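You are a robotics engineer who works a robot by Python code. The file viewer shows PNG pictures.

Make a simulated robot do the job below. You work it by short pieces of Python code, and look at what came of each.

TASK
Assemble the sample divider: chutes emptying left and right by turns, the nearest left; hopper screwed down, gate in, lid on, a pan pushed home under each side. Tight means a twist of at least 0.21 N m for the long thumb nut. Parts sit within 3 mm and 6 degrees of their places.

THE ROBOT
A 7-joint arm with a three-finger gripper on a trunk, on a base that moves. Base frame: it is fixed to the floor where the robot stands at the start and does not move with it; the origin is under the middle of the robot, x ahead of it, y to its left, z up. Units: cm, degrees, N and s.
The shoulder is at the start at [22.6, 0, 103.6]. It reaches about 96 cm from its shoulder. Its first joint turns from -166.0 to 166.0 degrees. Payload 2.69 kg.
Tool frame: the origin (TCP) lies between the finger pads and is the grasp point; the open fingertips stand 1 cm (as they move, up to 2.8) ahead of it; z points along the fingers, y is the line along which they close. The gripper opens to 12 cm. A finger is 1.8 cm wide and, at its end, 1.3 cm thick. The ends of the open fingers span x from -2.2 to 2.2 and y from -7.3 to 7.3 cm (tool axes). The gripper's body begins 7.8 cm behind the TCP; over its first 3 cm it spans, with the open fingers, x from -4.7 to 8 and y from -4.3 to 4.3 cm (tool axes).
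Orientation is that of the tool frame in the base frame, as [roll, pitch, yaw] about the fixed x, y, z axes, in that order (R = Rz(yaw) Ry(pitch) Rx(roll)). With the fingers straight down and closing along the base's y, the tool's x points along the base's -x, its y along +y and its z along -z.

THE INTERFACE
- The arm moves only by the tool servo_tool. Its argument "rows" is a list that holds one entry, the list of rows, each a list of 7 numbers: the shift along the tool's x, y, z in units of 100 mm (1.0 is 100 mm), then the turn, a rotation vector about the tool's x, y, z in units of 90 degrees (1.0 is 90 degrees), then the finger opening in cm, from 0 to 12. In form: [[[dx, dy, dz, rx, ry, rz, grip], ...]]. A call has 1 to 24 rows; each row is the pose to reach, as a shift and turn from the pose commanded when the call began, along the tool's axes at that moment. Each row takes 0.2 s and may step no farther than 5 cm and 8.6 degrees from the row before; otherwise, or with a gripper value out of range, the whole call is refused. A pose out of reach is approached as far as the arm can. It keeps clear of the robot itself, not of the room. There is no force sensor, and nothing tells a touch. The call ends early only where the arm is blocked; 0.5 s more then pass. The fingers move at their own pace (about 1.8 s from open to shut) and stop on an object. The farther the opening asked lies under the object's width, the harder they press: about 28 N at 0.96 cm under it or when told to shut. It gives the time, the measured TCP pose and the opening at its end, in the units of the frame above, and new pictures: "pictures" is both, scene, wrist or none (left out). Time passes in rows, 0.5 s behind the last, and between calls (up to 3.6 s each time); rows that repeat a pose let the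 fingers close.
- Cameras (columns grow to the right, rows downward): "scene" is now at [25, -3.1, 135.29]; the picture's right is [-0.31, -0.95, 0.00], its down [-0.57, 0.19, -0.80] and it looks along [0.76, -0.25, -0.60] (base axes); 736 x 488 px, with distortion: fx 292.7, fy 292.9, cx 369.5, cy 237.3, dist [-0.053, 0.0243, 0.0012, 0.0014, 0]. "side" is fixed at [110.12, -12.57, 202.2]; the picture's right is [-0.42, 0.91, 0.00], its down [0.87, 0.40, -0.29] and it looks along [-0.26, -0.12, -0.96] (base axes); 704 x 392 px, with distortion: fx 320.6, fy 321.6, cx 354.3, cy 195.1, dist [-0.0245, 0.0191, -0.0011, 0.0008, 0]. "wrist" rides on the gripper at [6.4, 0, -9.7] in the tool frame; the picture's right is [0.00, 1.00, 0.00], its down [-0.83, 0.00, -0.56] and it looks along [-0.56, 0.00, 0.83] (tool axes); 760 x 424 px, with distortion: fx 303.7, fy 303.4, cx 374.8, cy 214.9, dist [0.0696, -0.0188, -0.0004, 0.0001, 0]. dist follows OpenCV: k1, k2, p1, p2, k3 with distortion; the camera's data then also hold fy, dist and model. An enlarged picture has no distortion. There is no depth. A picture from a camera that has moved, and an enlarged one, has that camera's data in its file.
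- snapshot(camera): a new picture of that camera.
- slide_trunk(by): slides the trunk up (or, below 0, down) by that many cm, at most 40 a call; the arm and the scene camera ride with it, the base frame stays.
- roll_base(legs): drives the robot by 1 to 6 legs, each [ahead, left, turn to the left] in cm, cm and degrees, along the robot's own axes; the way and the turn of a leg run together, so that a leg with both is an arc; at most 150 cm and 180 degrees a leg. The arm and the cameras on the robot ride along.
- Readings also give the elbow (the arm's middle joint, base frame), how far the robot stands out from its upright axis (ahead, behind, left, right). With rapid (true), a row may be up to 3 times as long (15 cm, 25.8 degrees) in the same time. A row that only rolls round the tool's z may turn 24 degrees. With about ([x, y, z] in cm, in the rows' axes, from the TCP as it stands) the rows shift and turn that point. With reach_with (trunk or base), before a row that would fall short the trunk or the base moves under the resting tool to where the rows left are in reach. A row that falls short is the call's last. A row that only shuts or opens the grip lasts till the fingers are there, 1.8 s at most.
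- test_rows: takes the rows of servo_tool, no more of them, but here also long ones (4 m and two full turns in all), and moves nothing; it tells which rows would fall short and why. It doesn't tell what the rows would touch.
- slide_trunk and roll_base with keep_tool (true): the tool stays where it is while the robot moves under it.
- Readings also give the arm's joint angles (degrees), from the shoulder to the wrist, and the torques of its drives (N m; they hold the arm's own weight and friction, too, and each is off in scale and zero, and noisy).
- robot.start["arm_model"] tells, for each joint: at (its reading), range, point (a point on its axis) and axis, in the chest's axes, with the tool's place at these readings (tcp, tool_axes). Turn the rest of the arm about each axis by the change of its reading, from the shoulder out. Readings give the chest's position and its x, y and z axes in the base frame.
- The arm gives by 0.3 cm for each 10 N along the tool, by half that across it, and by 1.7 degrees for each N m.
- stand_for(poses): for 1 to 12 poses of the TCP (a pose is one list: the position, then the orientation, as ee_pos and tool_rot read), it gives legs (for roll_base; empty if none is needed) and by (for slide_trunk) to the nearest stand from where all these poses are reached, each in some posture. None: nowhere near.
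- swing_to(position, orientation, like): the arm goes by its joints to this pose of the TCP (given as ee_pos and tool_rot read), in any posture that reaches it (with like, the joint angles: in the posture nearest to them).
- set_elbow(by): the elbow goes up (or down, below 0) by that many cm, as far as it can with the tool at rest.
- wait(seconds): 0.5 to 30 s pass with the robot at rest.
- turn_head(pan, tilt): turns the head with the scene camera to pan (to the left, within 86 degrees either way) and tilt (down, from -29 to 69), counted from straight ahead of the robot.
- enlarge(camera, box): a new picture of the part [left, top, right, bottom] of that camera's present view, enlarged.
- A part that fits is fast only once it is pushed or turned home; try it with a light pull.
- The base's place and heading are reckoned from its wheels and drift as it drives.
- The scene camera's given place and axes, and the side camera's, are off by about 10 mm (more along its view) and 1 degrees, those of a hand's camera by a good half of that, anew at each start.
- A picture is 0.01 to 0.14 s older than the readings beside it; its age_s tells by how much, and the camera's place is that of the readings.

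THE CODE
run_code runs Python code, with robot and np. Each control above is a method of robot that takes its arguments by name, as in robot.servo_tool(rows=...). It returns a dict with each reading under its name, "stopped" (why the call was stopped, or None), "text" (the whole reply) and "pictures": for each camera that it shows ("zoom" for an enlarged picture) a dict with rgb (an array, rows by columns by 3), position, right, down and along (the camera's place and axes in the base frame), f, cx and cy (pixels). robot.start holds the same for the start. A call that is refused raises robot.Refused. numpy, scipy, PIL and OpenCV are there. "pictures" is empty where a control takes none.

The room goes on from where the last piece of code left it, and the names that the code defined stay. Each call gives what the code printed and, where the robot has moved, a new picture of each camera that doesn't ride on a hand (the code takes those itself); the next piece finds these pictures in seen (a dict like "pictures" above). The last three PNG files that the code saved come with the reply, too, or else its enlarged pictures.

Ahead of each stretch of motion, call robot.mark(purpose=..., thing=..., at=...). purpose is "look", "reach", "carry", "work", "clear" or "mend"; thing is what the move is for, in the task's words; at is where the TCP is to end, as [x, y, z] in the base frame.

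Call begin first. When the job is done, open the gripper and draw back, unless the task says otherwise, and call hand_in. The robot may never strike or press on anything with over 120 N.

Request:
begin()

```text
The code runs in /workdir/runs/start0.
time_s: 0.0
ee_pos: [26.85, -31.3, 108.43]
tool_rot: [180.0, 0.1, 180.0]
width: 12.0
joint angles: [20.3, 104.5, 49.5, 119.3, 54.5, 115.2, 26.8]
joint torques: [0.28, 13.53, -7.53, -4.82, -0.09, 0.04, 0.02]
elbow: [54.0, -14.64, 114.68]
trunk travel left (down, up): [-61.3, 0.0]
robot x, y, heading: [-0.12, 0.12, -0.0]
stands out: [60.6, 30.6, 30.6, 39.5]
chest position: [12.58, -0.07, 103.64]
chest axes: [[1.0, 0.0, 0.0], [0.0, 1.0, 0.0], [0.0, 0.0, 1.0]]
head pan, tilt: [-18.3, 37.0]
at 0 s; pictures: scene, side
```

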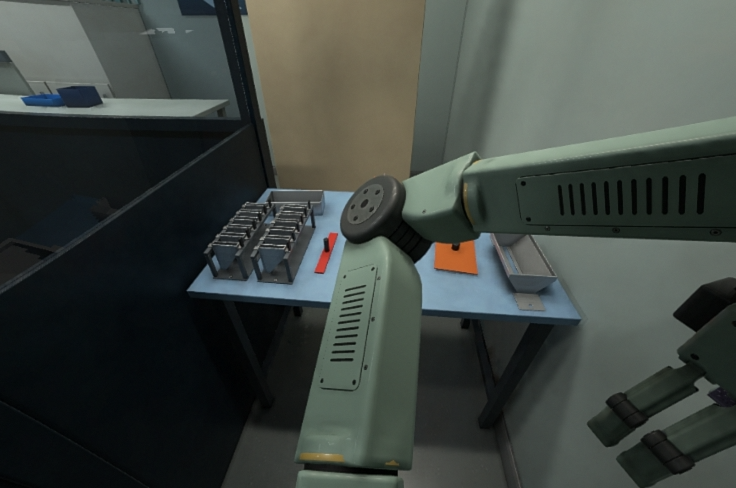

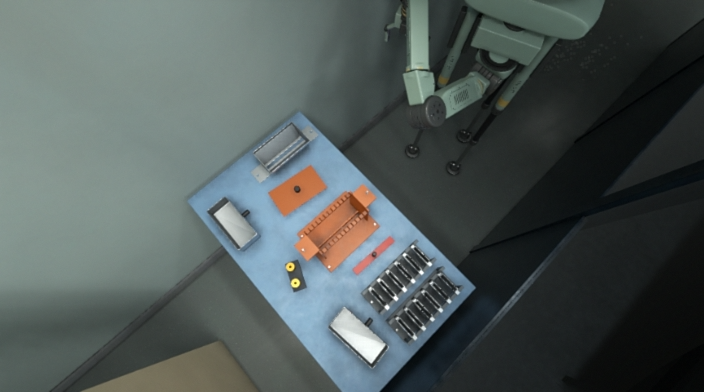

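```python
import json
print({k:(v if k!='pictures' else list(v.keys())) for k,v in robot.start.items()})
for k,v in robot.start['pictures'].items():
    print(k,{a:b for a,b in v.items() if a!='rgb'})
r=robot.enlarge(camera='side',box=[180,100,480,392])
print({a:b for a,b in r['pictures']['zoom'].items() if a!='rgb'}, r['pictures']['zoom']['rgb'].shape)
r=robot.enlarge(camera='side',box=[280,175,400,285])
r=robot.enlarge(camera='side',box=[350,230,480,350])
```

```text
{'stopped': None, 'text': 'time_s: 0.0\nee_pos: [26.85, -31.3, 108.43]\ntool_rot: [180.0, 0.1, 180.0]\nwidth: 12.0\njoint angles: [20.3, 104.5, 49.5, 119.3, 54.5, 115.2, 26.8]\njoint torques: [0.28, 13.53, -7.53, -4.82, -0.09, 0.04, 0.02]\nelbow: [54.0, -14.64, 114.68]\ntrunk travel left (down, up): [-61.3, 0.0]\nrobot x, y, heading: [-0.12, 0.12, -0.0]\nstands out: [60.6, 30.6, 30.6, 39.5]\nchest position: [12.58, -0.07, 103.64]\nchest axes: [[1.0, 0.0, 0.0], [0.0, 1.0, 0.0], [0.0, 0.0, 1.0]]\nhead pan, tilt: [-18.3, 37.0]', 'time_s': 0.0, 'ee_pos': [26.85, -31.3, 108.43], 'tool_rot': [180.0, 0.1, 180.0], 'width': 12.0, 'joint angles': [20.3, 104.5, 49.5, 119.3, 54.5, 115.2, 26.8], 'joint torques': [0.28, 13.53, -7.53, -4.82, -0.09, 0.04, 0.02], 'elbow': [54.0, -14.64, 114.68], 'trunk travel left (down, up)': [-61.3, 0.0], 'robot x, y, heading': [-0.12, 0.12, -0.0], 'stands out': [60.6, 30.6, 30.6, 39.5], 'chest position': [12.58, -0.07, 103.64], 'chest axes': [[1.0, 0.0, 0.0], [0.0, 1.0, 0.0], [0.0, 0.0, 1.0]], 'head pan, tilt': [-18.3, 37.0], 'pictures': ['scene', 'wrist', 'side'], 'arm_model': {'at': [20.33, 104.49, 49.54, 119.32, 54.48, 115.16, 26.79], 'range': [[-164.0, 164.0], [-66.0, 124.0], [-147.0, 147.0], [2.0, 147.0], [-164.0, 164.0], [-115.0, 115.0], [-172.0, 172.0]], 'point': [[10.0, 0.0, 10.0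], [10.0, 0.0, 0.0], [19.8, -3.63, 2.7], [41.21, -14.43, 11.22], [33.98, -21.3, 17.98], [14.2, -31.29, 28.39], [14.2, -31.29, 21.39]], 'axis': [[0.0, 0.0, -1.0], [-0.3475, -0.9377, 0.0], [0.9078, -0.3364, 0.2502], [-0.047, -0.6747, -0.7366], [-0.8078, -0.4081, 0.4253], [0.4509, -0.8926, 0.0], [-0.0001, -0.0001, -1.0]], 'slides': [False, False, False, False, False, False, False], 'tcp': [14.2, -31.29, 4.85], 'tool_axes': [[-1.0, -0.0003, 0.0001], [-0.0003, 1.0, -0.0001], [-0.0001, -0.0001, -1.0]]}}
scene {'position': array([ 25.  ,  -3.1 , 135.29]), 'right': array([-0.3135, -0.9496,  0.    ]), 'down': array([-0.5715,  0.1887, -0.7986]), 'along': array([ 0.7584, -0.2504, -0.6018]), 'f': 292.7, 'cx': 369.5, 'cy': 237.3, 'fy': 292.9, 'dist': array([-0.053 ,  0.0243,  0.0012,  0.0014,  0.    ]), 'model': 'radial', 'age_s': 0.036}
wrist {'position': array([ 20.6 , -31.25, 118.26]), 'right': array([-4.7e-03,  1.0e+00, -7.0e-04]), 'down': array([0.8313, 0.0043, 0.5557]), 'along': array([ 0.5557,  0.002 , -0.8313]), 'f': 303.7, 'cx': 374.8, 'cy': 214.9, 'fy': 303.4, 'dist': array([ 0.0696, -0.0188, -0.0004,  0.0001,  0.    ]), 'model': 'radial', 'age_s': 0.038}
side {'position': array([110.12, -12.57, 202.2 ]), 'right': array([-0.4184,  0.9083,  0.    ]), 'down': array([ 0.8698,  0.4006, -0.2881]), 'along': array([-0.2616, -0.1205, -0.9576]), 'f': 320.6, 'cx': 354.3, 'cy': 195.1, 'fy': 321.6, 'dist': array([-0.0245,  0.0191, -0.0011,  0.0008,  0.    ]), 'model': 'radial', 'age_s': 0.081}
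{'position': array([110.12, -12.57, 202.2 ]), 'right': array([-0.4184,  0.9083,  0.    ]), 'down': array([ 0.8698,  0.4006, -0.2881]), 'along': array([-0.2616, -0.1205, -0.9576]), 'f': 426.1, 'cx': 384.9, 'cy': 126.5, 'age_s': 0.081} (390, 704, 3)
at 0 s; pictures: 002_zoom.png, 003_zoom.png, 004_zoom.png
```

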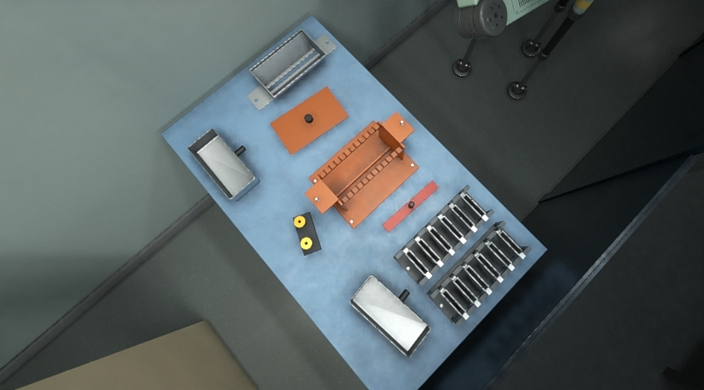

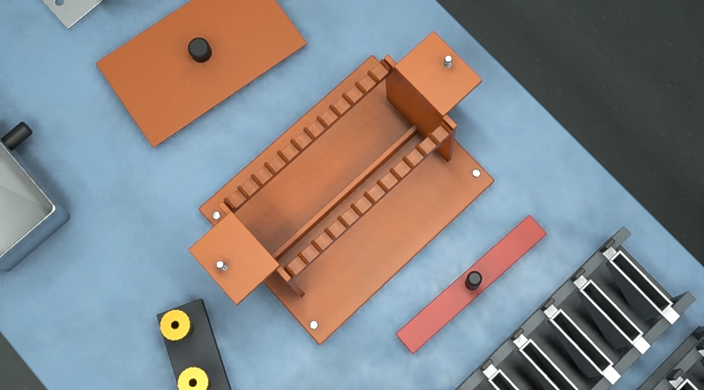

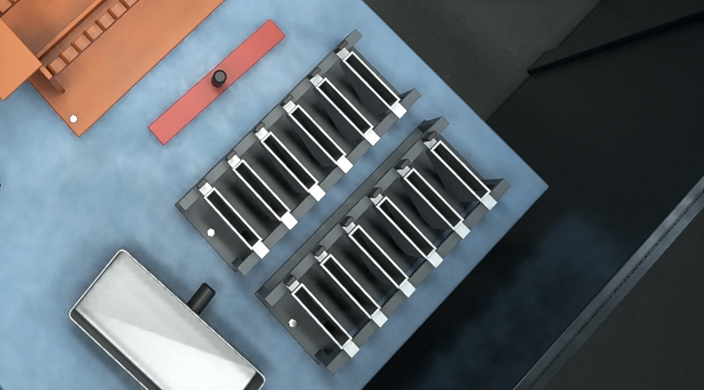

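```python
from PIL import Image
import cv2
def zz(cam,box,name=None):
    r=robot.enlarge(camera=cam,box=box); p=r['pictures']['zoom']
    if name: Image.fromarray(p['rgb']).save(name)
    return p
Z={}
Z['sc_racks']=zz('scene',[195,185,335,295],'a.png')
Z['sc_right']=zz('scene',[425,220,575,320],'b.png')
Z['sd_hop']=zz('side',[240,112,330,195],'c.png')
```

```text
at 0 s; pictures: a.png, b.png, c.png
```

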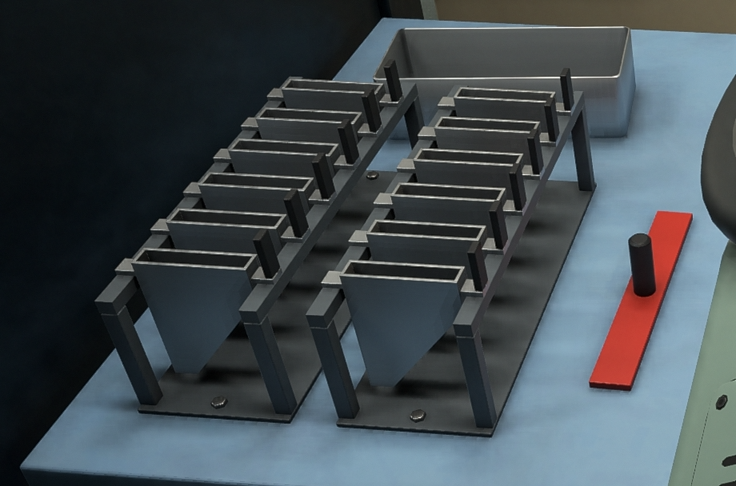

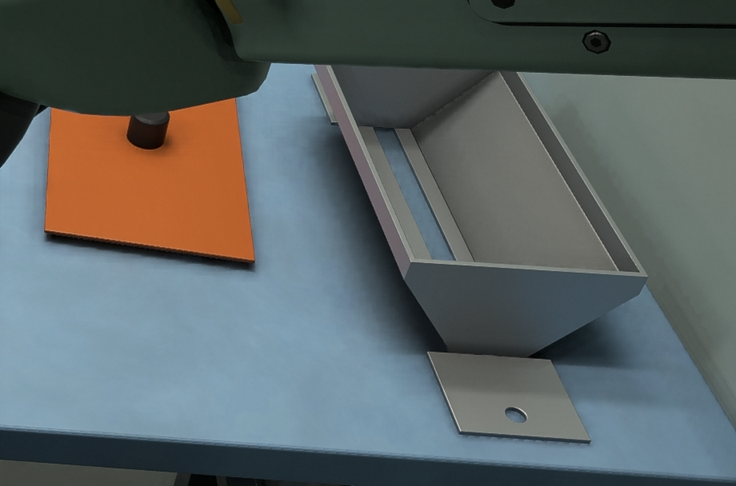

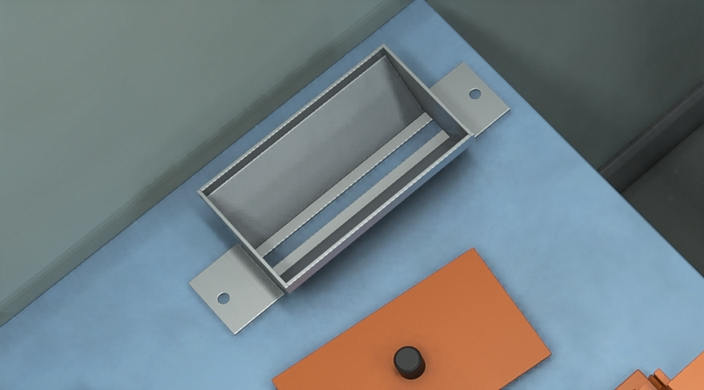

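```python
Z['sd_nuts']=zz('side',[270,250,330,300],'a.png')
Z['sd_pan1']=zz('side',[195,190,275,255],'b.png')
Z['sd_pan2']=zz('side',[320,300,400,372],'c.png')
```

```text
at 0 s; pictures: a.png, b.png, c.png
```

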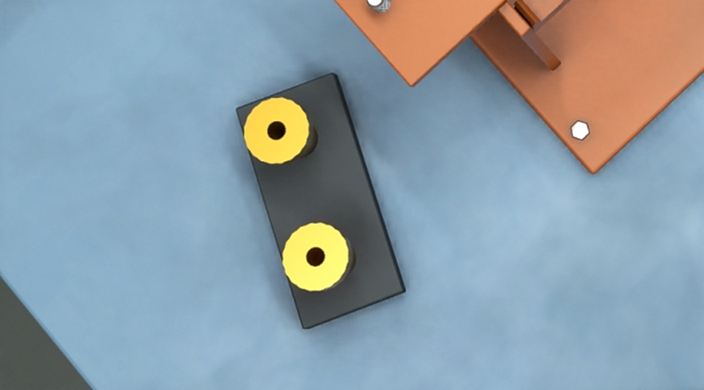

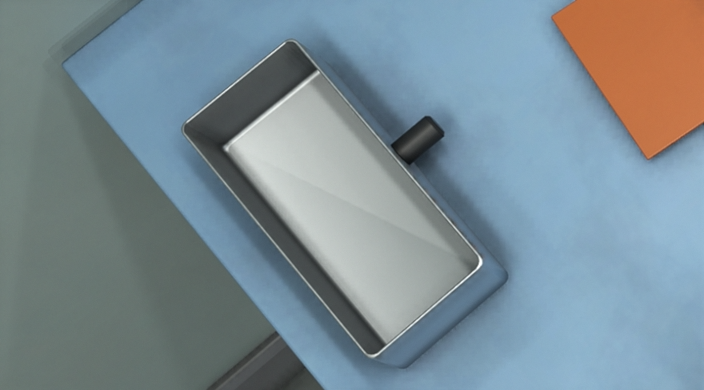

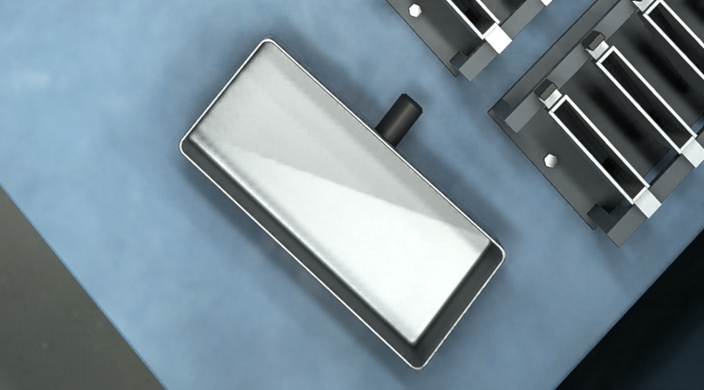

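```python
Z['sd_b1']=zz('side',[325,180,385,240],'a.png')
Z['sd_b2']=zz('side',[290,215,350,275],'b.png')
r=robot.snapshot(camera='wrist'); Image.fromarray(r['pictures']['wrist']['rgb']).save('c.png')
```

```text
at 0 s; pictures: a.png, b.png, c.png
```

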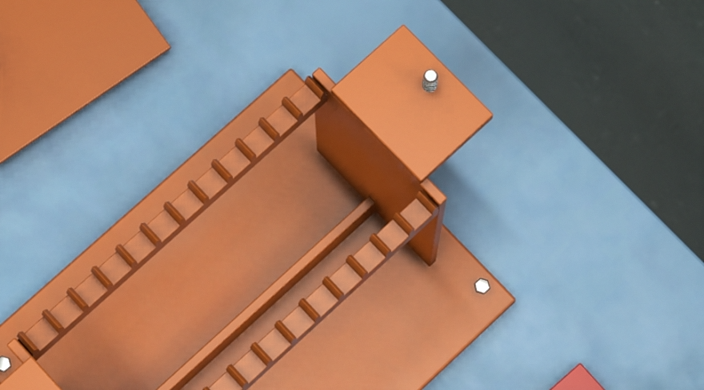

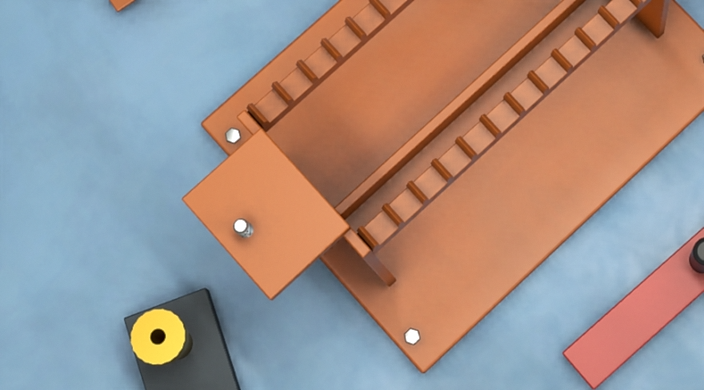

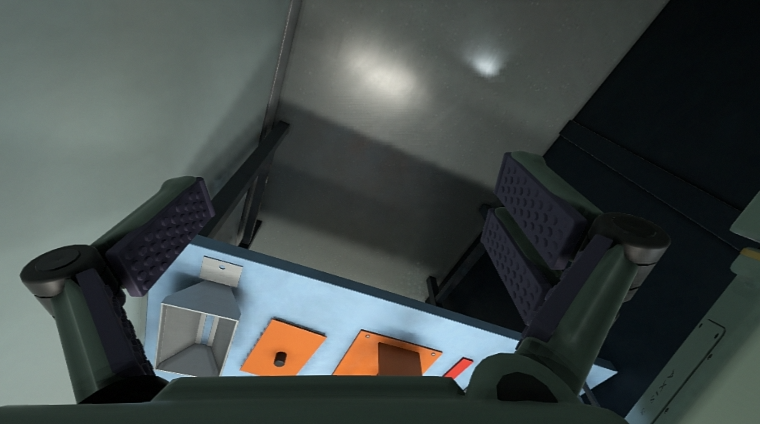

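```python
from scipy.spatial.transform import Rotation as Rot
from scipy.optimize import least_squares
np.set_printoptions(precision=2,suppress=True,linewidth=160)
def Kof(p): return np.array([[p['f'],0,p['cx']],[0,p.get('fy',p['f']),p['cy']],[0,0,1.]])
def Rof(p):
    R=np.array([p['right'],p['down'],p['along']],float).T
    u,s,vt=np.linalg.svd(R); return u@vt
def norm_pt(p,uv):
    d=p.get('dist',None)
    if d is None: d=np.zeros(5)
    return cv2.undistortPointsIter(np.array([[uv]],float),Kof(p),np.array(d,float),None,None,(3,50,1e-9))[0,0]
def ray(p,uv):
    n=norm_pt(p,uv); d=Rof(p)@np.array([n[0],n[1],1.]); return np.array(p['position'],float),d/np.linalg.norm(d)
def onz(p,uv,z):
    o,d=ray(p,uv); return o+d*(z-o[2])/d[2]
def proj(p,X):
    X=np.atleast_2d(np.array(X,float)); Xc=(X-p['position'])@Rof(p)
    d=p.get('dist',None)
    if d is None: d=np.zeros(5)
    uv,_=cv2.projectPoints(Xc,np.zeros(3),np.zeros(3),Kof(p),np.array(d,float)); return uv[:,0]
def tri(*obs):
    A=np.zeros((3,3));b=np.zeros(3);rs=[]
    for p,uv in obs:
        o,d=ray(p,uv);M=np.eye(3)-np.outer(d,d);A+=M;b+=M@o;rs.append((o,M))
    X=np.linalg.solve(A,b); return X,[round(float(np.linalg.norm(M@(X-o))),2) for o,M in rs]
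S0=robot.start['pictures']
sc,sd,wr=S0['scene'],S0['side'],S0['wrist']
print('near-left',tri((sc,(187,291)),(sd,(476,288))))
print('near-right',tri((sc,(581,320)),(sd,(300,112)),(wr,(193,236))))
print('hopper hole',tri((Z['sc_right'],(516,414)),(Z['sd_hop'],(475,93)),(wr,(222,268))))
print('hopper rim nearleft',tri((Z['sc_right'],(410,260)),(Z['sd_hop'],(473,136))))
print('hopper rim nearright',tri((Z['sc_right'],(647,275)),(Z['sd_hop'],(385,45))))
print('lid nearright',tri((Z['sc_right'],(254,261)),(Z['sd_hop'],(473,248))))
print('lid nearleft',tri((Z['sc_right'],(45,232)),(Z['sd_hop'],(551,354))))
```

```text
near-left (array([90.17, 27.46, 77.98]), [0.75, 0.75])
near-right (array([ 51.51, -64.13,  77.64]), [1.7, 1.68, 2.81])
hopper hole (array([ 58.09, -57.22,  78.09]), [0.68, 0.21, 0.82])
hopper rim nearleft (array([ 64.29, -53.31,  83.77]), [0.06, 0.06])
hopper rim nearright (array([ 59.61, -64.41,  83.63]), [0.05, 0.05])
lid nearright (array([ 71.7 , -50.45,  77.73]), [0.09, 0.09])
lid nearleft (array([ 77.69, -39.87,  77.81]), [0.17, 0.17])
at 0 s; pictures: none, as the robot has not moved
```

```python
zt=77.5
print('table', [onz(sd,u,zt) for u in [(476,288),(300,112),(187,201)]], onz(sc,(268,189),zt))
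print('body base', onz(Z['sd_b1'],(291,69),zt+.4),onz(Z['sd_b1'],(515,300),zt+.4),onz(Z['sd_b2'],(423,373),zt+.4),onz(Z['sd_b2'],(202,123),zt+.4))
print('body base tri', tri((Z['sd_b1'],(291,69)),(wr,(362,331))), tri((Z['sd_b1'],(515,300)),(wr,(442,352))))
print('nuts',onz(Z['sd_nuts'],(276,130),zt+5),onz(Z['sd_nuts'],(316,257),zt+5))
print('pan1',[onz(Z['sd_pan1'],u,zt+6) for u in [(292,39),(182,129),(373,359),(483,263),(436,125)]])
print('pan2',[onz(Z['sd_pan2'],u,zt+6) for u in [(268,38),(179,146),(419,370),(506,255),(411,100)]])
Z['sd_r']=zz('side',[350,230,480,350])
print('rack1 first chute lug',tri((Z['sc_racks'],(330,279)),(Z['sd_r'],(398,111))))
print('rack2 first chute lug',tri((Z['sc_racks'],(124,266)),(Z['sd_r'],(487,202))))
print('rack1 last chute lug',tri((Z['sc_racks'],(446,101)),(Z['sd_r'],(260,251))))
print('rack2 last chute lug',tri((Z['sc_racks'],(275,93)),(Z['sd_r'],(349,349))))
print('rack1 first tab top',tri((Z['sc_racks'],(475,246)),(Z['sd_r'],(341,49))))
print('gate knob top',tri((Z['sc_racks'],(640,239)),(Z['sd_r'],(219,77))))
print('gate corner',tri((Z['sc_racks'],(589,383)),(Z['sd_r'],(285,35))),tri((Z['sc_racks'],(632,385)),(Z['sd_r'],(272,19))),tri((Z['sc_racks'],(693,213)),(Z['sd_r'],(149,127))))
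print('rack1 bolt',tri((Z['sc_racks'],(418,415)),(Z['sd_r'],(375,62))))
```

```text
table [array([89.95, 28.4 , 77.5 ]), array([ 51.42, -66.  ,  77.5 ]), array([106.81, -88.99,  77.5 ])] [143.75   3.14  77.5 ]
body base [ 75.91 -32.19  77.9 ] [ 83.47 -13.71  77.9 ] [107.53 -23.53  77.9 ] [ 99.93 -42.    77.9 ]
body base tri (array([ 76.11, -32.89,  78.57]), [0.8, 0.8]) (array([ 83.8 , -14.87,  78.21]), [1.19, 1.19])
nuts [112.06 -37.55  82.5 ] [116.39 -33.15  82.5 ]
pan1 [array([ 99.22, -72.83,  83.5 ]), array([107.28, -76.05,  83.5 ]), array([114.77, -57.54,  83.5 ]), array([106.75, -54.36,  83.5 ]), array([100.29, -61.5 ,  83.5 ])]
pan2 [array([116.33, -13.57,  83.5 ]), array([124.64, -15.96,  83.5 ]), array([130.01,   3.23,  83.5 ]), array([121.75,   5.59,  83.5 ]), array([115.89,  -3.56,  83.5 ])]
rack1 first chute lug (array([90.72,  7.24, 87.13]), [0.42, 0.42])
rack2 first chute lug (array([95.71, 19.11, 87.33]), [0.47, 0.47])
rack1 last chute lug (array([110.23,  -0.92,  86.8 ]), [0.61, 0.61])
rack2 last chute lug (array([115.19,  11.03,  86.94]), [0.63, 0.63])
rack1 first tab top (array([87.56, -1.31, 89.85]), [0.55, 0.55])
gate knob top (array([ 94.85, -11.97,  82.52]), [0.5, 0.5])
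gate corner (array([86.46, -6.65, 78.22]), [0.4, 0.4]) (array([85.32, -9.03, 78.32]), [0.61, 0.61]) (array([102.97, -17.18,  77.87]), [0.63, 0.63])
rack1 bolt (array([85.3 ,  3.96, 79.76]), [0.53, 0.53])
at 0 s; pictures: 014_zoom.png
```

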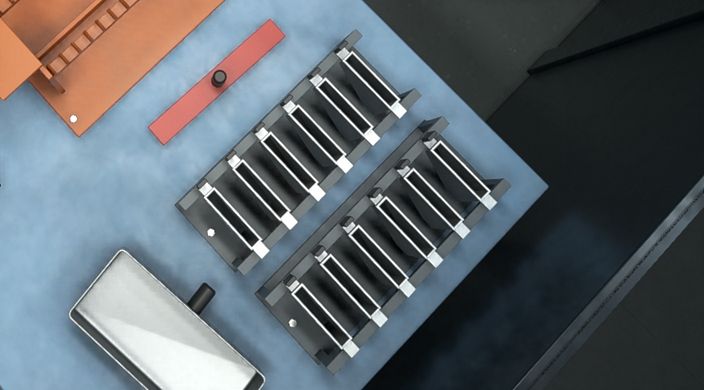

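```python
AM=robot.start['arm_model']
def fk(q,full=False):
    T=np.eye(4); pts=[]; axs=[]
    for i in range(7):
        a=np.array(AM['axis'][i]);a=a/np.linalg.norm(a);p=np.array(AM['point'][i])
        pts.append(T[:3,:3]@p+T[:3,3]); axs.append(T[:3,:3]@a)
        R=Rot.from_rotvec(a*np.radians(q[i]-AM['at'][i])).as_matrix()
        Ti=np.eye(4);Ti[:3,:3]=R;Ti[:3,3]=p-R@p;T=T@Ti
    P=T[:3,:3]@np.array(AM['tcp'])+T[:3,3]; R=T[:3,:3]@np.array(AM['tool_axes']).T
    return (P,R,np.array(pts),np.array(axs)) if full else (P,R)
print(fk(AM['at'],True)[2]); print(fk([0]*7,True))
th=np.radians(-22.3); U=np.array([np.cos(th),np.sin(th),0]);V=np.array([-np.sin(th),np.cos(th),0])
def uv(X): X=np.array(X,float); return np.array([X@U,X@V,X[2]])
print('table',[uv(onz(sd,u,zt)) for u in [(476,288),(300,112),(187,201)]])
print('right wall foot',uv(onz(sc,(520,487),0)),uv(onz(sd,(380,122),0)),uv(onz(sd,(130,330),0)))
print('left wall foot',uv(onz(sc,(255,400),0)),uv(onz(sc,(215,487),0)),uv(onz(sd,(472,250),0)),uv(onz(sd,(600,128),0)))
p=zz('side',[380,0,704,250],'a.png')
p=zz('scene',[0,0,400,300],'b.png')
```

```text
[[ 10.     0.    10.  ]
 [ 10.     0.     0.  ]
 [ 19.8   -3.63   2.7 ]
 [ 41.21 -14.43  11.22]
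 [ 33.98 -21.3   17.98]
 [ 14.2  -31.29  28.39]
 [ 14.2  -31.29  21.39]]
(array([ 10.  ,   0.01, -95.54]), array([[-1., -0.,  0.],
       [-0.,  1., -0.],
       [-0., -0., -1.]]), array([[ 10.  ,   0.  ,  10.  ],
       [ 10.  ,   0.  ,   0.  ],
       [ 10.  ,   0.  , -10.79],
       [ 13.53,  -0.  , -36.  ],
       [ 10.  ,   0.  , -47.52],
       [ 10.  ,   0.  , -72.  ],
       [ 10.  ,   0.  , -79.  ]]), array([[ 0.,  0., -1.],
       [-0., -1.,  0.],
       [ 0.,  0., -1.],
       [ 0., -1., -0.],
       [-0., -0., -1.],
       [ 0., -1., -0.],
       [ 0., -0., -1.]]))
table [array([72.44, 60.4 , 77.5 ]), array([ 72.62, -41.55,  77.5 ]), array([132.59, -41.8 ,  77.5 ])]
right wall foot [ 56.52 -46.02   0.  ] [ 15.21 -41.35   0.  ] [218.65 -43.88   0.  ]
left wall foot [79.35 61.93  0.  ] [48.47 65.09  0.  ] [35.6  62.35  0.  ] [-95.42  67.98   0.  ]
at 0 s; pictures: a.png, b.png
```

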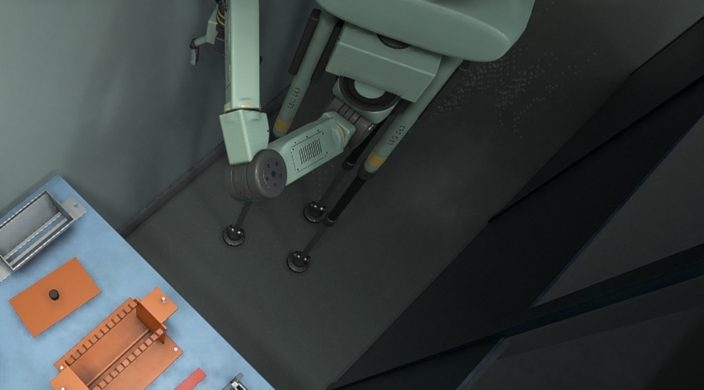

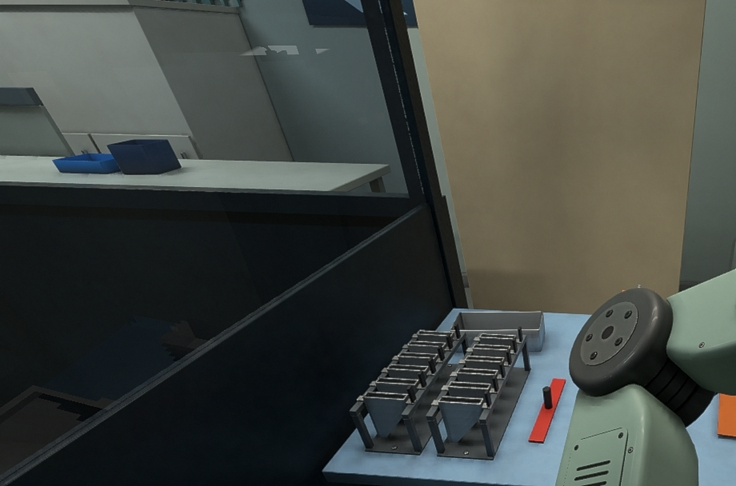

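```python
RNG=np.array(AM['range'])
def Rdown(yaw): # tool x points along heading 'yaw' (deg), z down
    c,s=np.cos(np.radians(yaw)),np.sin(np.radians(yaw))
    return np.array([[c,s,0],[s,-c,0],[0,0,-1.]])
def ik(P,R,q0,w=0.02):
    q0=np.clip(np.array(q0,float),RNG[:,0]+.5,RNG[:,1]-.5)
    def f(q):
        p,r=fk(q); return np.r_[p-P,30*Rot.from_matrix(r@R.T).as_rotvec(),w*0.05*(q-q0)]
    s=least_squares(f,q0,bounds=(RNG[:,0],RNG[:,1])); return s.x,np.linalg.norm(s.fun[:6])
ub,vb=34.5,9
q=np.array(AM['at'])
for name,(u,v,z) in dict(r1n=(81.5,32,91),r1n_up=(81.5,32,106),r2f=(102.5,45,91),r2f_up=(102.5,45,102),slotn=(85,4.5,97),slotn_up=(85,4.5,108),slotf=(105,13,108),studn=(79,9,108),nut=(120,13,84),pan1=(116,-19,84),hop=(88,-31,86)).items():
    P=np.array([u-ub-12.7,v-vb,z-103.64])
    out=[]
    for yaw in (180,0):
        qq,e=ik(P,Rdown(yaw),[0,110,60,100,60,100,0]); el=fk(qq,True)[2][3]
        print(name,yaw,qq.round(0),round(e,2),'elbow uvz',(el+[ub+12.7,vb,103.64]).round(0))
```

```text
r1n 180 [-104.   80.   65.  133.   80.  115.  152.] 0.0 elbow uvz [51. 44. 99.]
r1n 0 [-107.   86.   68.  133.   78.  109.  -27.] 0.0 elbow uvz [ 50.  44. 102.]
r1n_up 180 [-104.  101.   53.  120.   59.  115.  153.] 0.0 elbow uvz [ 52.  44. 113.]
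r1n_up 0 [-104.  101.   53.  120.   59.  115.  -27.] 0.0 elbow uvz [ 52.  44. 113.]
r2f 180 [-80.  92.  76.  85.  90. 104. 172.] 1.65 elbow uvz [ 67.  44. 106.]
r2f 0 [-80.  98.  83.  82.  83.  98.  -3.] 0.0 elbow uvz [ 67.  43. 109.]
r2f_up 180 [-76.  97.  65.  79.  88. 115. 172.] 2.37 elbow uvz [ 69.  43. 110.]
r2f_up 0 [-77. 104.  74.  74.  80. 109.  -1.] 0.0 elbow uvz [ 69.  42. 113.]
slotn 180 [-54.  87.  55. 137.  65. 115.  92.] 0.0 elbow uvz [ 81.  36. 104.]
slotn 0 [-67. 110.  64. 137.  57.  92. -75.] 0.0 elbow uvz [ 73.  38. 117.]
slotn_up 180 [-55. 103.  46. 125.  51. 115.  96.] 0.0 elbow uvz [ 79.  36. 114.]
slotn_up 0 [-66. 116.  51. 125.  46. 103. -73.] 0.0 elbow uvz [ 72.  37. 121.]
slotf 180 [-52. 106.  64.  91.  71. 115. 133.] 0.0 elbow uvz [ 81.  34. 115.]
slotf 0 [-55. 113.  69.  91.  66. 109. -44.] 0.0 elbow uvz [ 79.  34. 119.]
studn 180 [-67. 102.  38. 133.  42. 115.  97.] 0.0 elbow uvz [ 73.  40. 114.]
studn 0 [-77. 110.  41. 133.  40. 107. -73.] 0.0 elbow uvz [ 67.  41. 118.]
nut 180 [-39.  93.  89.  70.  87.  93. 149.] 0.0 elbow uvz [ 87.  29. 106.]
nut 0 [-39.  95.  91.  70.  85.  91. -31.] 0.0 elbow uvz [ 87.  29. 107.]
pan1 180 [ -6.  93.  89.  62.  87.  92. 123.] 0.0 elbow uvz [ 93.   9. 106.]
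pan1 0 [ -6.  95.  92.  62.  85.  91. -57.] 0.0 elbow uvz [ 93.   9. 107.]
hop 180 [  1.  95.  85. 102.  84.  93.  77.] 0.0 elbow uvz [ 93.   5. 107.]
hop 0 [   1.  105.   93.  102.   76.   84. -102.] 0.0 elbow uvz [ 92.   5. 113.]
at 0 s; pictures: none, as the robot has not moved
```

```python
b=onz(Z['sd_b1'],(432,264),zt+.4); o,d=ray(Z['sd_b1'],(440,206))
t=((b-o)[:2]@d[:2])/(d[:2]@d[:2]); top=o+t*d; print(b,top)
assert top[2]<98
robot.mark(purpose='reach',thing='sample divider on the table',at=[48.3,-43.9,108.4])
r=robot.roll_base(legs=[[35.8,2.2,-22.3]])
print(r['text'])
```

```text
[ 83.55 -19.16  77.9 ] [ 83.58 -19.29  92.52]
time_s: 2.6
ee_pos: [49.39, -43.94, 108.45]
tool_rot: [-179.9, -0.1, 157.8]
width: 12.0
joint angles: [20.3, 104.5, 49.5, 119.3, 54.5, 115.2, 26.8]
joint torques: [0.0, 13.36, -7.29, -4.81, -0.16, 0.04, 0.03]
elbow: [80.78, -38.47, 114.93]
trunk travel left (down, up): [-61.3, 0.0]
robot x, y, heading: [36.37, -4.98, -22.4]
stands out: [60.6, 30.6, 30.6, 39.5]
chest position: [48.08, -9.48, 103.65]
chest axes: [[0.9249, -0.3803, -0.0002], [0.3803, 0.9249, 0.0], [0.0002, -0.0001, 1.0]]
head pan, tilt: [-18.3, 37.0]
at 3 s; pictures: scene, side
```

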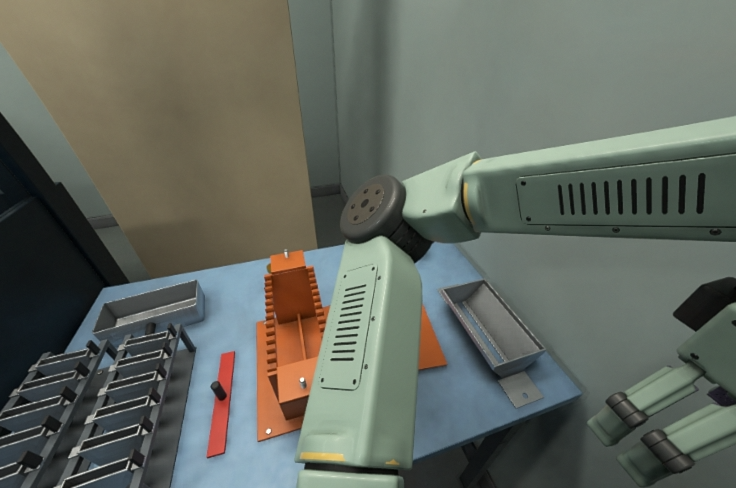

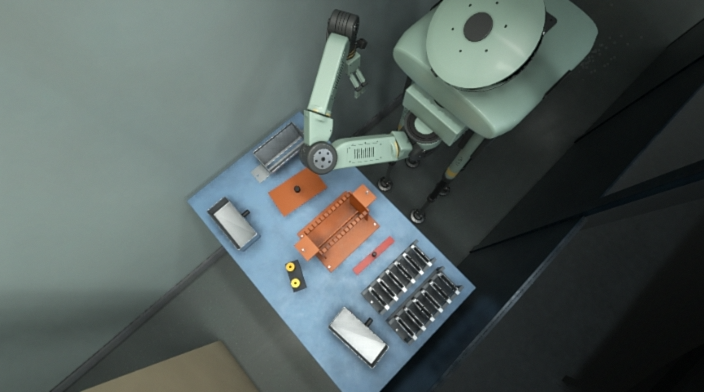

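```python
last=r
S1=dict(seen)
Z['s1_hop']=zz('scene',[430,270,570,415],'a.png')
Z['s1_body']=zz('scene',[245,240,345,340])
robot.mark(purpose='look',thing='chutes and divider body',at=[49.4,-43.9,108.4])
r=robot.turn_head(pan=14,tilt=50); S2=r['pictures']['scene']
print({a:b for a,b in S2.items() if a!='rgb'})
```

```text
{'position': array([ 59.47, -11.92, 133.17]), 'right': array([-0.15, -0.99,  0.  ]), 'down': array([-0.76,  0.11, -0.64]), 'along': array([ 0.64, -0.09, -0.77]), 'f': 292.7, 'cx': 369.5, 'cy': 237.3, 'fy': 292.9, 'dist': array([-0.05,  0.02,  0.  ,  0.  ,  0.  ]), 'model': 'radial', 'age_s': 0.024}
at 4 s; pictures: scene, side, a.png
```

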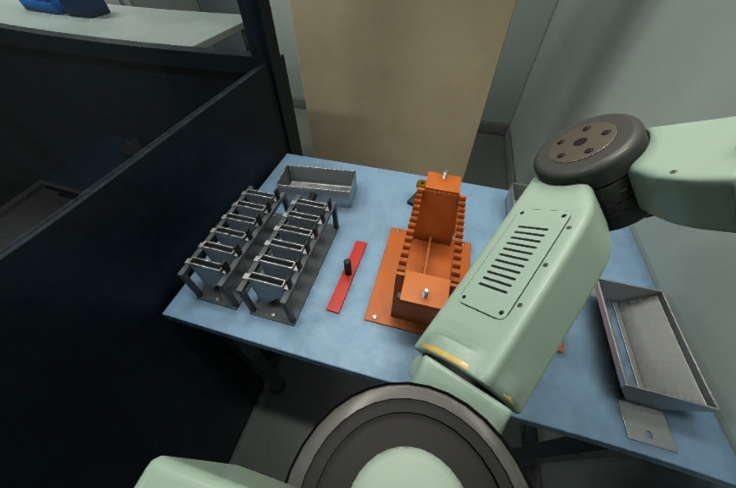

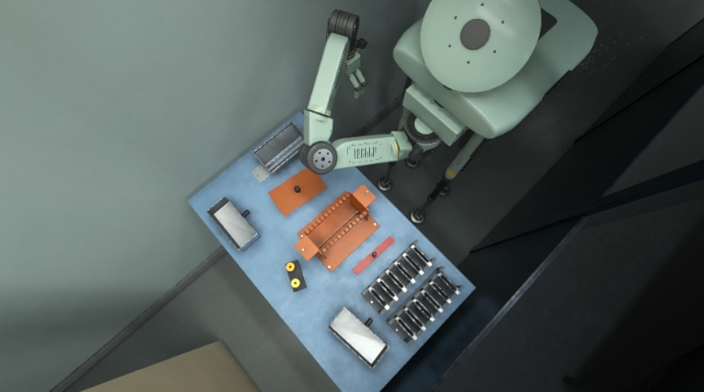

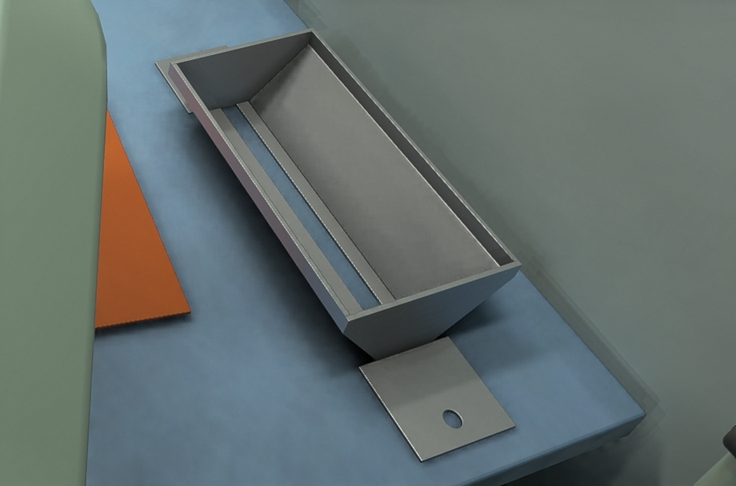

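```python
Z['s2_bfar']=zz('scene',[375,165,498,247],'a.png')
Z['s2_bnear']=zz('scene',[360,240,490,335],'b.png')
Z['s2_r1n']=zz('scene',[215,235,338,328],'c.png')
```

```text
at 4 s; pictures: a.png, b.png, c.png
```

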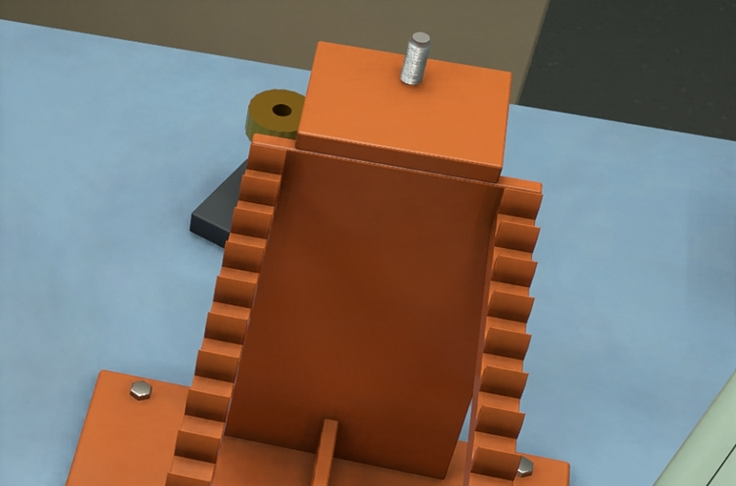

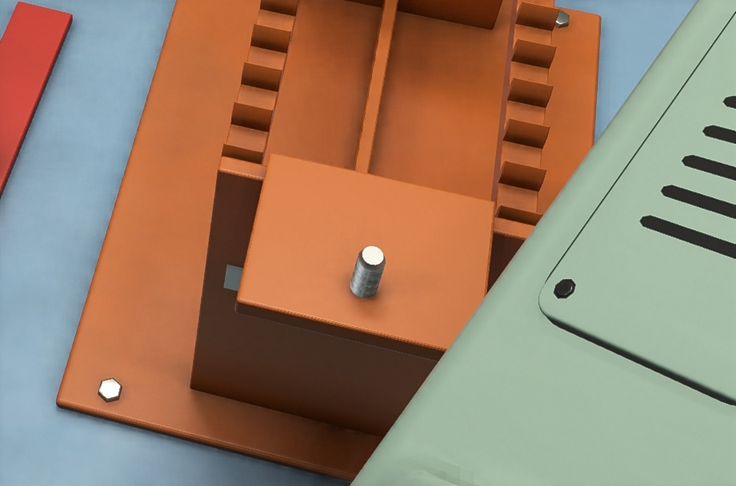

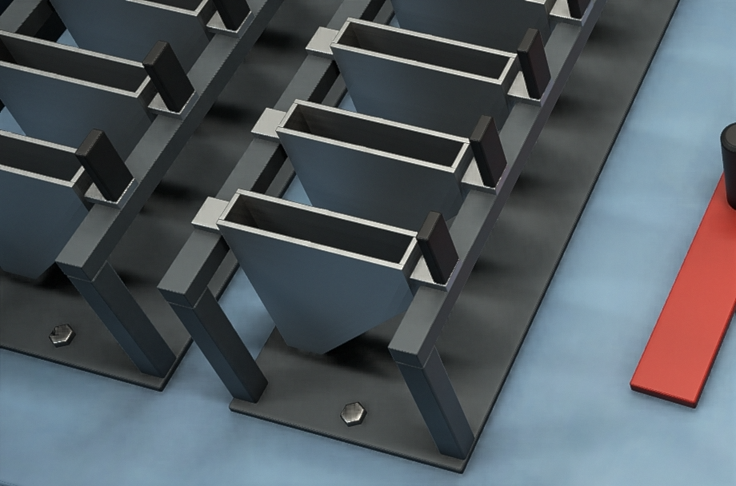

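```python
Z['s2_rf']=zz('scene',[220,178,343,260],'a.png')
Z['s2_r2n']=zz('scene',[160,225,283,320],'b.png')
Z['s2_gate']=zz('scene',[300,230,423,325],'c.png')
```

```text
at 4 s; pictures: a.png, b.png, c.png
```

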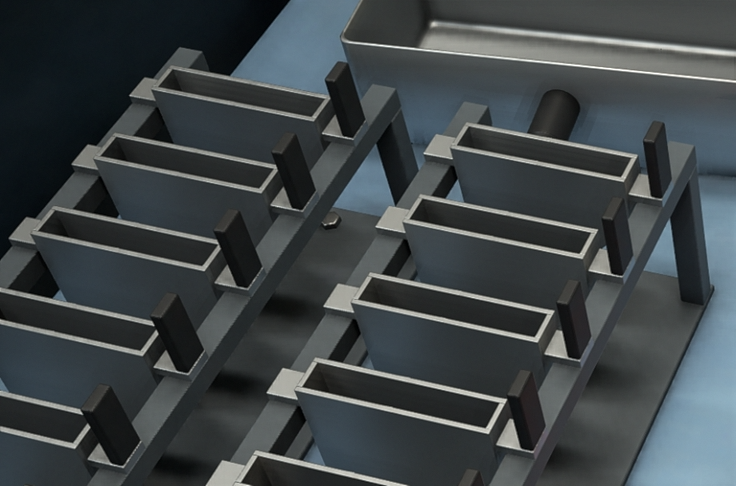

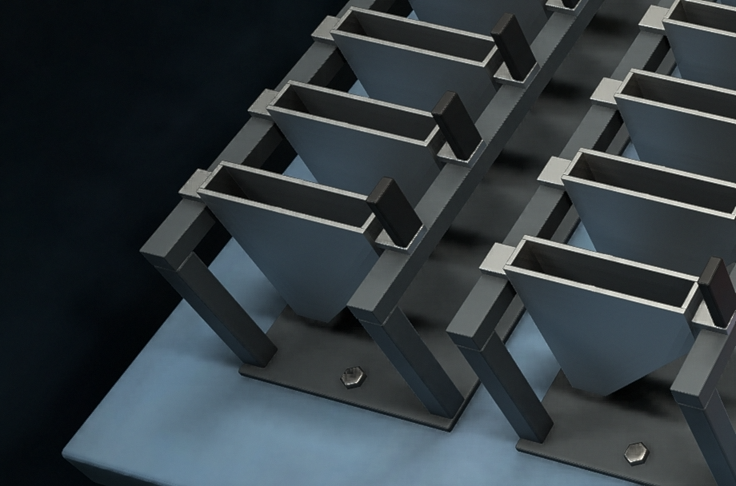

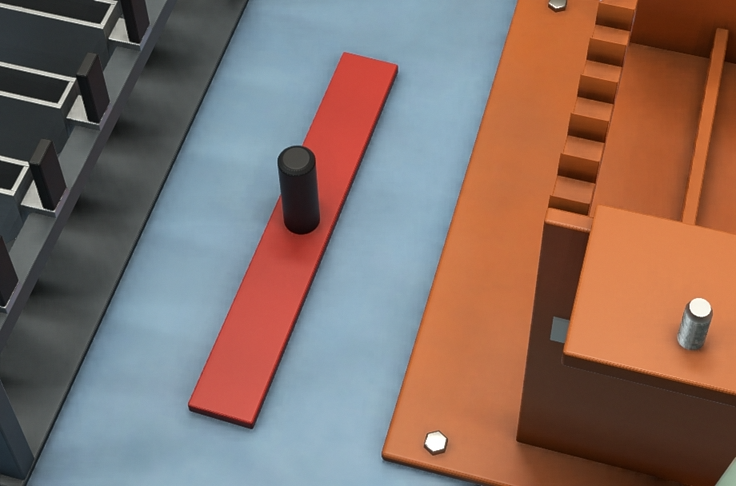

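```python
Z['sd_rn']=zz('side',[385,236,475,301],'a.png')
Z['sd_rf']=zz('side',[355,280,445,345],'b.png')
Z['sd_body']=zz('side',[285,183,395,275],'c.png')
```

```text
at 4 s; pictures: a.png, b.png, c.png
```

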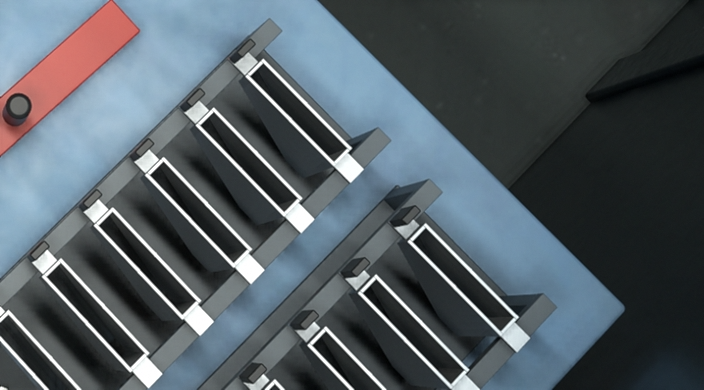

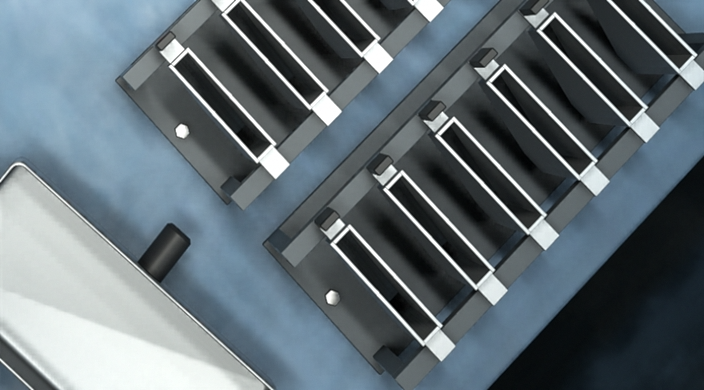

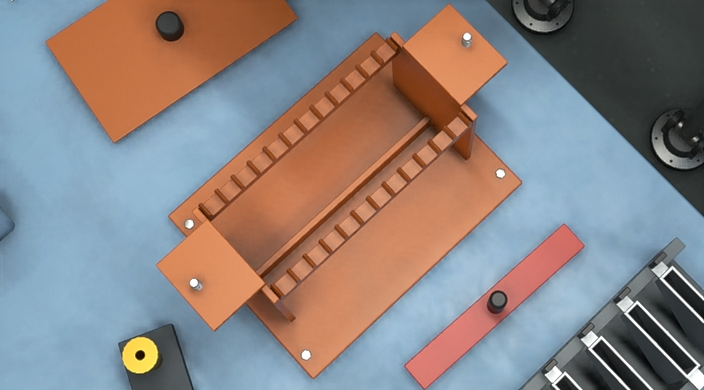

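```python
OBS={}
def add(n,*o):
    OBS.setdefault(n,[]).extend([(o[i],o[i+1]) for i in range(0,len(o),2)])
add('studF','s2_bfar',(421,38),'sd_b2',(240,226))
add('studN','s2_bnear',(373,256),'sd_b1',(431,76))
add('boltNL','s2_bnear',(110,389),'sd_b1',(482,286))
add('boltFL','s2_bfar',(141,388),'sd_b2',(412,337))
add('pF_FL','s2_bfar',(318,42),'sd_b2',(272,299))
add('pF_FR','s2_bfar',(512,71),'sd_b2',(182,199))
add('pF_NL','s2_bfar',(297,133),'sd_b2',(349,227))
add('pF_NR','s2_bfar',(504,166),'sd_b2',(259,128))
add('pN_NL','s2_bnear',(237,302),'sd_b1',(493,117))
add('pN_FL','s2_bnear',(271,154),'sd_b1',(420,181))
add('pN_FR','s2_bnear',(495,202),'sd_b1',(331,90))
add('baseNL','s2_bnear',(57,402),'sd_b1',(515,300))
add('baseFL','s2_bfar',(100,370),'sd_b2',(423,373))
add('baseFR','s2_bfar',(570,462),'sd_b2',(202,123))
add('c11_FL','s2_r1n',(238,190),'sd_rn',(334,163))
add('c11_NL','s2_r1n',(217,224),'sd_rn',(352,148))
add('c11_NR','s2_r1n',(404,270),'sd_rn',(264,58))
add('c11_FR','s2_r1n',(420,235),'sd_rn',(246,75))
add('t11','s2_r1n',(429,226),'sd_rn',(242,49))
add('t12','s2_r1n',(481,128),'sd_rn',(192,98))
add('t13','s2_r1n',(528,40),'sd_rn',(142,148))
add('t14','s2_rf',(568,291),'sd_rn',(91,198))
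add('t15','s2_rf',(612,208),'sd_rn',(39,249))
add('t16','s2_rf',(654,131),'sd_rf',(166,40))
add('t21','s2_r2n',(380,191),'sd_rn',(404,215))
add('t22','s2_r2n',(445,105),'sd_rn',(355,266))
add('t23','s2_r2n',(502,27),'sd_rn',(305,318))
add('t24','s2_rf',(225,220),'sd_rf',(432,109))
add('t25','s2_rf',(283,143),'sd_rf',(380,164))
add('t26','s2_rf',(336,71),'sd_rf',(327,218))
add('c16_FL','s2_rf',(465,123),'sd_rf',(258,161))
add('c16_NL','s2_rf',(450,148),'sd_rf',(275,145))
add('c16_NR','s2_rf',(627,183),'sd_rf',(187,48))
add('c16_FR','s2_rf',(639,157),'sd_rf',(169,65))
add('c26_NL','s2_rf',(152,91),'sd_rf',(442,326))
add('c26_NR','s2_rf',(317,122),'sd_rf',(351,224))
add('c21_NL','s2_r2n',(197,191),'sd_rn',(518,317))
add('c21_NR','s2_r2n',(362,233),'sd_rn',(426,222))
add('gateK','s2_gate',(296,157),'sd_rn',(17,103))
add('gateNL','s2_gate',(189,406),'sd_rn',(140,31))
add('gateNR','s2_gate',(253,424),'sd_body',(567,224))
add('gateFR','s2_gate',(398,65),'sd_body',(404,367))
add('tableNL','s2_r2n',(62,454),'sd_rn',(625,309))
add('nut2','s2_bfar',(282,109),'sd_nuts',(316,257))
def camgroup(n): return n.split('_')[0]
def corr(p,x):
    R=Rof(p); R2=R@Rot.from_rotvec(np.radians(x[3:6])).as_matrix(); q=dict(p)
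    q['position']=np.array(p['position'])+R@x[:3]; q['right'],q['down'],q['along']=R2.T; return q
names=list(OBS)
def res0(x,ret=False):
    C={'s2':x[:6],'sd':x[6:12]}; P=x[12:].reshape(-1,3); out=[]; cc={}
    for i,n in enumerate(names):
        for k,u in OBS[n]:
            if k not in cc: cc[k]=corr(Z[k],C[camgroup(k)])
            out.extend((proj(cc[k],P[i])[0]-u)/1.2)
    out.extend(x[:6]/[.6,.6,1,.7,.7,.7]); out.extend(x[6:12]/[1.5,1.5,1.5,1,1,1])
    ix={n:i for i,n in enumerate(names)}
    for grp in (['baseNL','baseFL','baseFR'],['pF_FL','pF_FR','pF_NL','pF_NR','pN_NL','pN_FL','pN_FR'],['t%d%d'%(a,b) for a in (1,2) for b in range(1,7)]):
        z=P[[ix[g] for g in grp],2]; out.extend((z-z.mean())/.05)
    return np.array(out)
x0=np.r_[np.zeros(12),np.concatenate([tri(*[(Z[k],u) for k,u in OBS[n]])[0] for n in names])]
s=least_squares(res0,x0,loss='soft_l1'); print(s.x[:12],np.sqrt(np.mean(s.fun**2)))
PT={n:s.x[12+3*i:15+3*i] for i,n in enumerate(names)}; CC={'s2':s.x[:6],'sd':s.x[6:12]}
for i,n in enumerate(names): print(n,uv(PT[n]),s.fun[4*i:4*i+4].round(1))
```

```text
[-0.08  0.01 -0.12  0.3  -0.23 -0.35 -0.55 -0.02  0.17 -0.32 -0.16  0.88] 0.7082149738198135
studF [111.12   8.45  96.22] [ 0.1 -0.   0.2  0.1]
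studN [82.01  8.91 96.45] [-0.1  0.  -0.2 -0.2]
boltNL [84.69 16.9  78.13] [ 0.3 -0.   0.4  0.2]
boltFL [108.82  16.56  78.03] [ 0. -0.  0.  0.]
pF_FL [112.43  11.95  94.44] [-0.3 -0.2 -0.2 -0.5]
pF_FR [112.44   4.97  94.46] [0.  0.  0.  0.1]
pF_NL [107.16  12.02  94.44] [ 0.3 -0.4  0.6  0. ]
pF_NR [107.14   4.97  94.45] [ 0.2 -0.   0.3  0.2]
pN_NL [80.74 12.41 94.45] [-0.4 -0.1 -0.5 -0.6]
pN_FL [86.05 12.3  94.47] [ 0.1  0.3 -0.1  0.4]
pN_FR [86.    5.38 94.47] [-0.1  0.4 -0.4  0.5]
baseNL [83.81 18.84 77.73] [0.3 0.1 0.2 0.4]
baseFL [109.72  18.5   77.72] [ 0.3 -0.3  0.6  0. ]
baseFR [109.45  -1.5   77.73] [-0.   0.1 -0.1  0.1]
c11_FL [83.12 40.41 87.87] [-0.1  0.  -0.3 -0. ]
c11_NL [81.72 40.53 87.7 ] [-0.4  0.1 -1.1 -0.1]
c11_NR [81.64 33.31 87.7 ] [-0.6  0.1 -1.9 -0.2]
c11_FR [83.07 33.34 87.73] [-0.1  0.  -0.3 -0.1]
t11 [82.42 32.2  89.81] [ 0.4 -0.4  2.5 -0.3]
t12 [86.63 32.12 89.81] [ 0.5 -0.3  1.8 -0.1]
t13 [90.81 32.05 89.81] [ 0.3 -0.3  0.9 -0.1]
t14 [95.   31.99 89.84] [0.3 0.2 0.2 0.4]
t15 [99.15 31.93 89.84] [0.2 0.3 0.1 0.4]
t16 [103.39  31.87  89.82] [-0.5 -0.  -0.8 -0.3]
t21 [82.58 45.18 89.82] [ 0.7 -0.1  4.3  0.1]
t22 [86.74 45.06 89.81] [ 0.6 -0.3  2.6 -0.2]
t23 [90.87 45.01 89.81] [ 0.5 -0.5  2.3 -0.3]
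t24 [95.17 45.   89.85] [1.1 0.4 2.1 0.9]
t25 [99.38 44.93 89.82] [ 0.6 -0.1  1.2  0.2]
t26 [103.56  44.84  89.84] [0.5 0.2 0.7 0.4]
c16_FL [104.18  40.24  87.65] [-0.4  0.  -0.6 -0.1]
c16_NL [102.86  40.32  87.49] [-0.3  0.  -0.4 -0.1]
c16_NR [102.79  33.03  87.41] [-0.8  0.1 -1.7 -0.3]
c16_FR [104.17  33.02  87.52] [-0.6  0.1 -0.9 -0.3]
c26_NL [103.01  53.34  87.46] [-0.7  0.1 -1.7 -0.1]
c26_NR [102.94  46.06  87.48] [-0.9  0.1 -4.1 -0.2]
c21_NL [81.93 53.52 87.78] [-0.4  0.1 -1.   0. ]
c21_NR [81.77 46.35 87.82] [-0.4  0.1 -0.9 -0. ]
gateK [93.39 25.03 82.77] [ 0.8 -0.1  1.6  0.4]
gateNL [83.87 26.95 77.79] [-0.1  0.  -0.2 -0.1]
gateNR [83.73 24.21 77.86] [-0.5  0.  -2.4 -0.4]
gateFR [103.2   23.28  77.68] [-0.2  0.  -0.4 -0.2]
tableNL [74.38 60.06 77.31] [ 0.1 -0.   0.2 -0. ]
nut2 [121.27  13.01  84.13] [-0.2  0.  -0.2 -0.1]
at 4 s; pictures: none, as the robot has not moved
```

```python
W={}   # wrist views: name -> dict(pic, pose)
def rd_pose(r): return np.array(r['ee_pos'],float),Rot.from_euler('xyz',r['tool_rot'],degrees=True).as_matrix()
def wsnap(name,save=None,box=None):
    r=robot.snapshot(camera='wrist') if box is None else robot.enlarge(camera='wrist',box=box)
    p=r['pictures']['wrist' if box is None else 'zoom']; p=dict(p)
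    Z[name]=p
    if save: Image.fromarray(p['rgb']).save(save)
    return r
r=wsnap('w0_full','a.png'); print(r['text']); print({a:b for a,b in Z['w0_full'].items() if a!='rgb'})
print(r.keys())
zz('scene',[560,250,736,470],'b.png');
```

```text
taken
{'position': array([ 43.65, -41.36, 118.23]), 'right': array([0.38, 0.93, 0.  ]), 'down': array([ 0.77, -0.31,  0.56]), 'along': array([ 0.52, -0.21, -0.83]), 'f': 303.7, 'cx': 374.8, 'cy': 214.9, 'fy': 303.4, 'dist': array([ 0.07, -0.02, -0.  ,  0.  ,  0.  ]), 'model': 'radial', 'age_s': 0.027}
dict_keys(['stopped', 'text', 'taken', 'pictures'])
at 4 s; pictures: a.png, b.png
```

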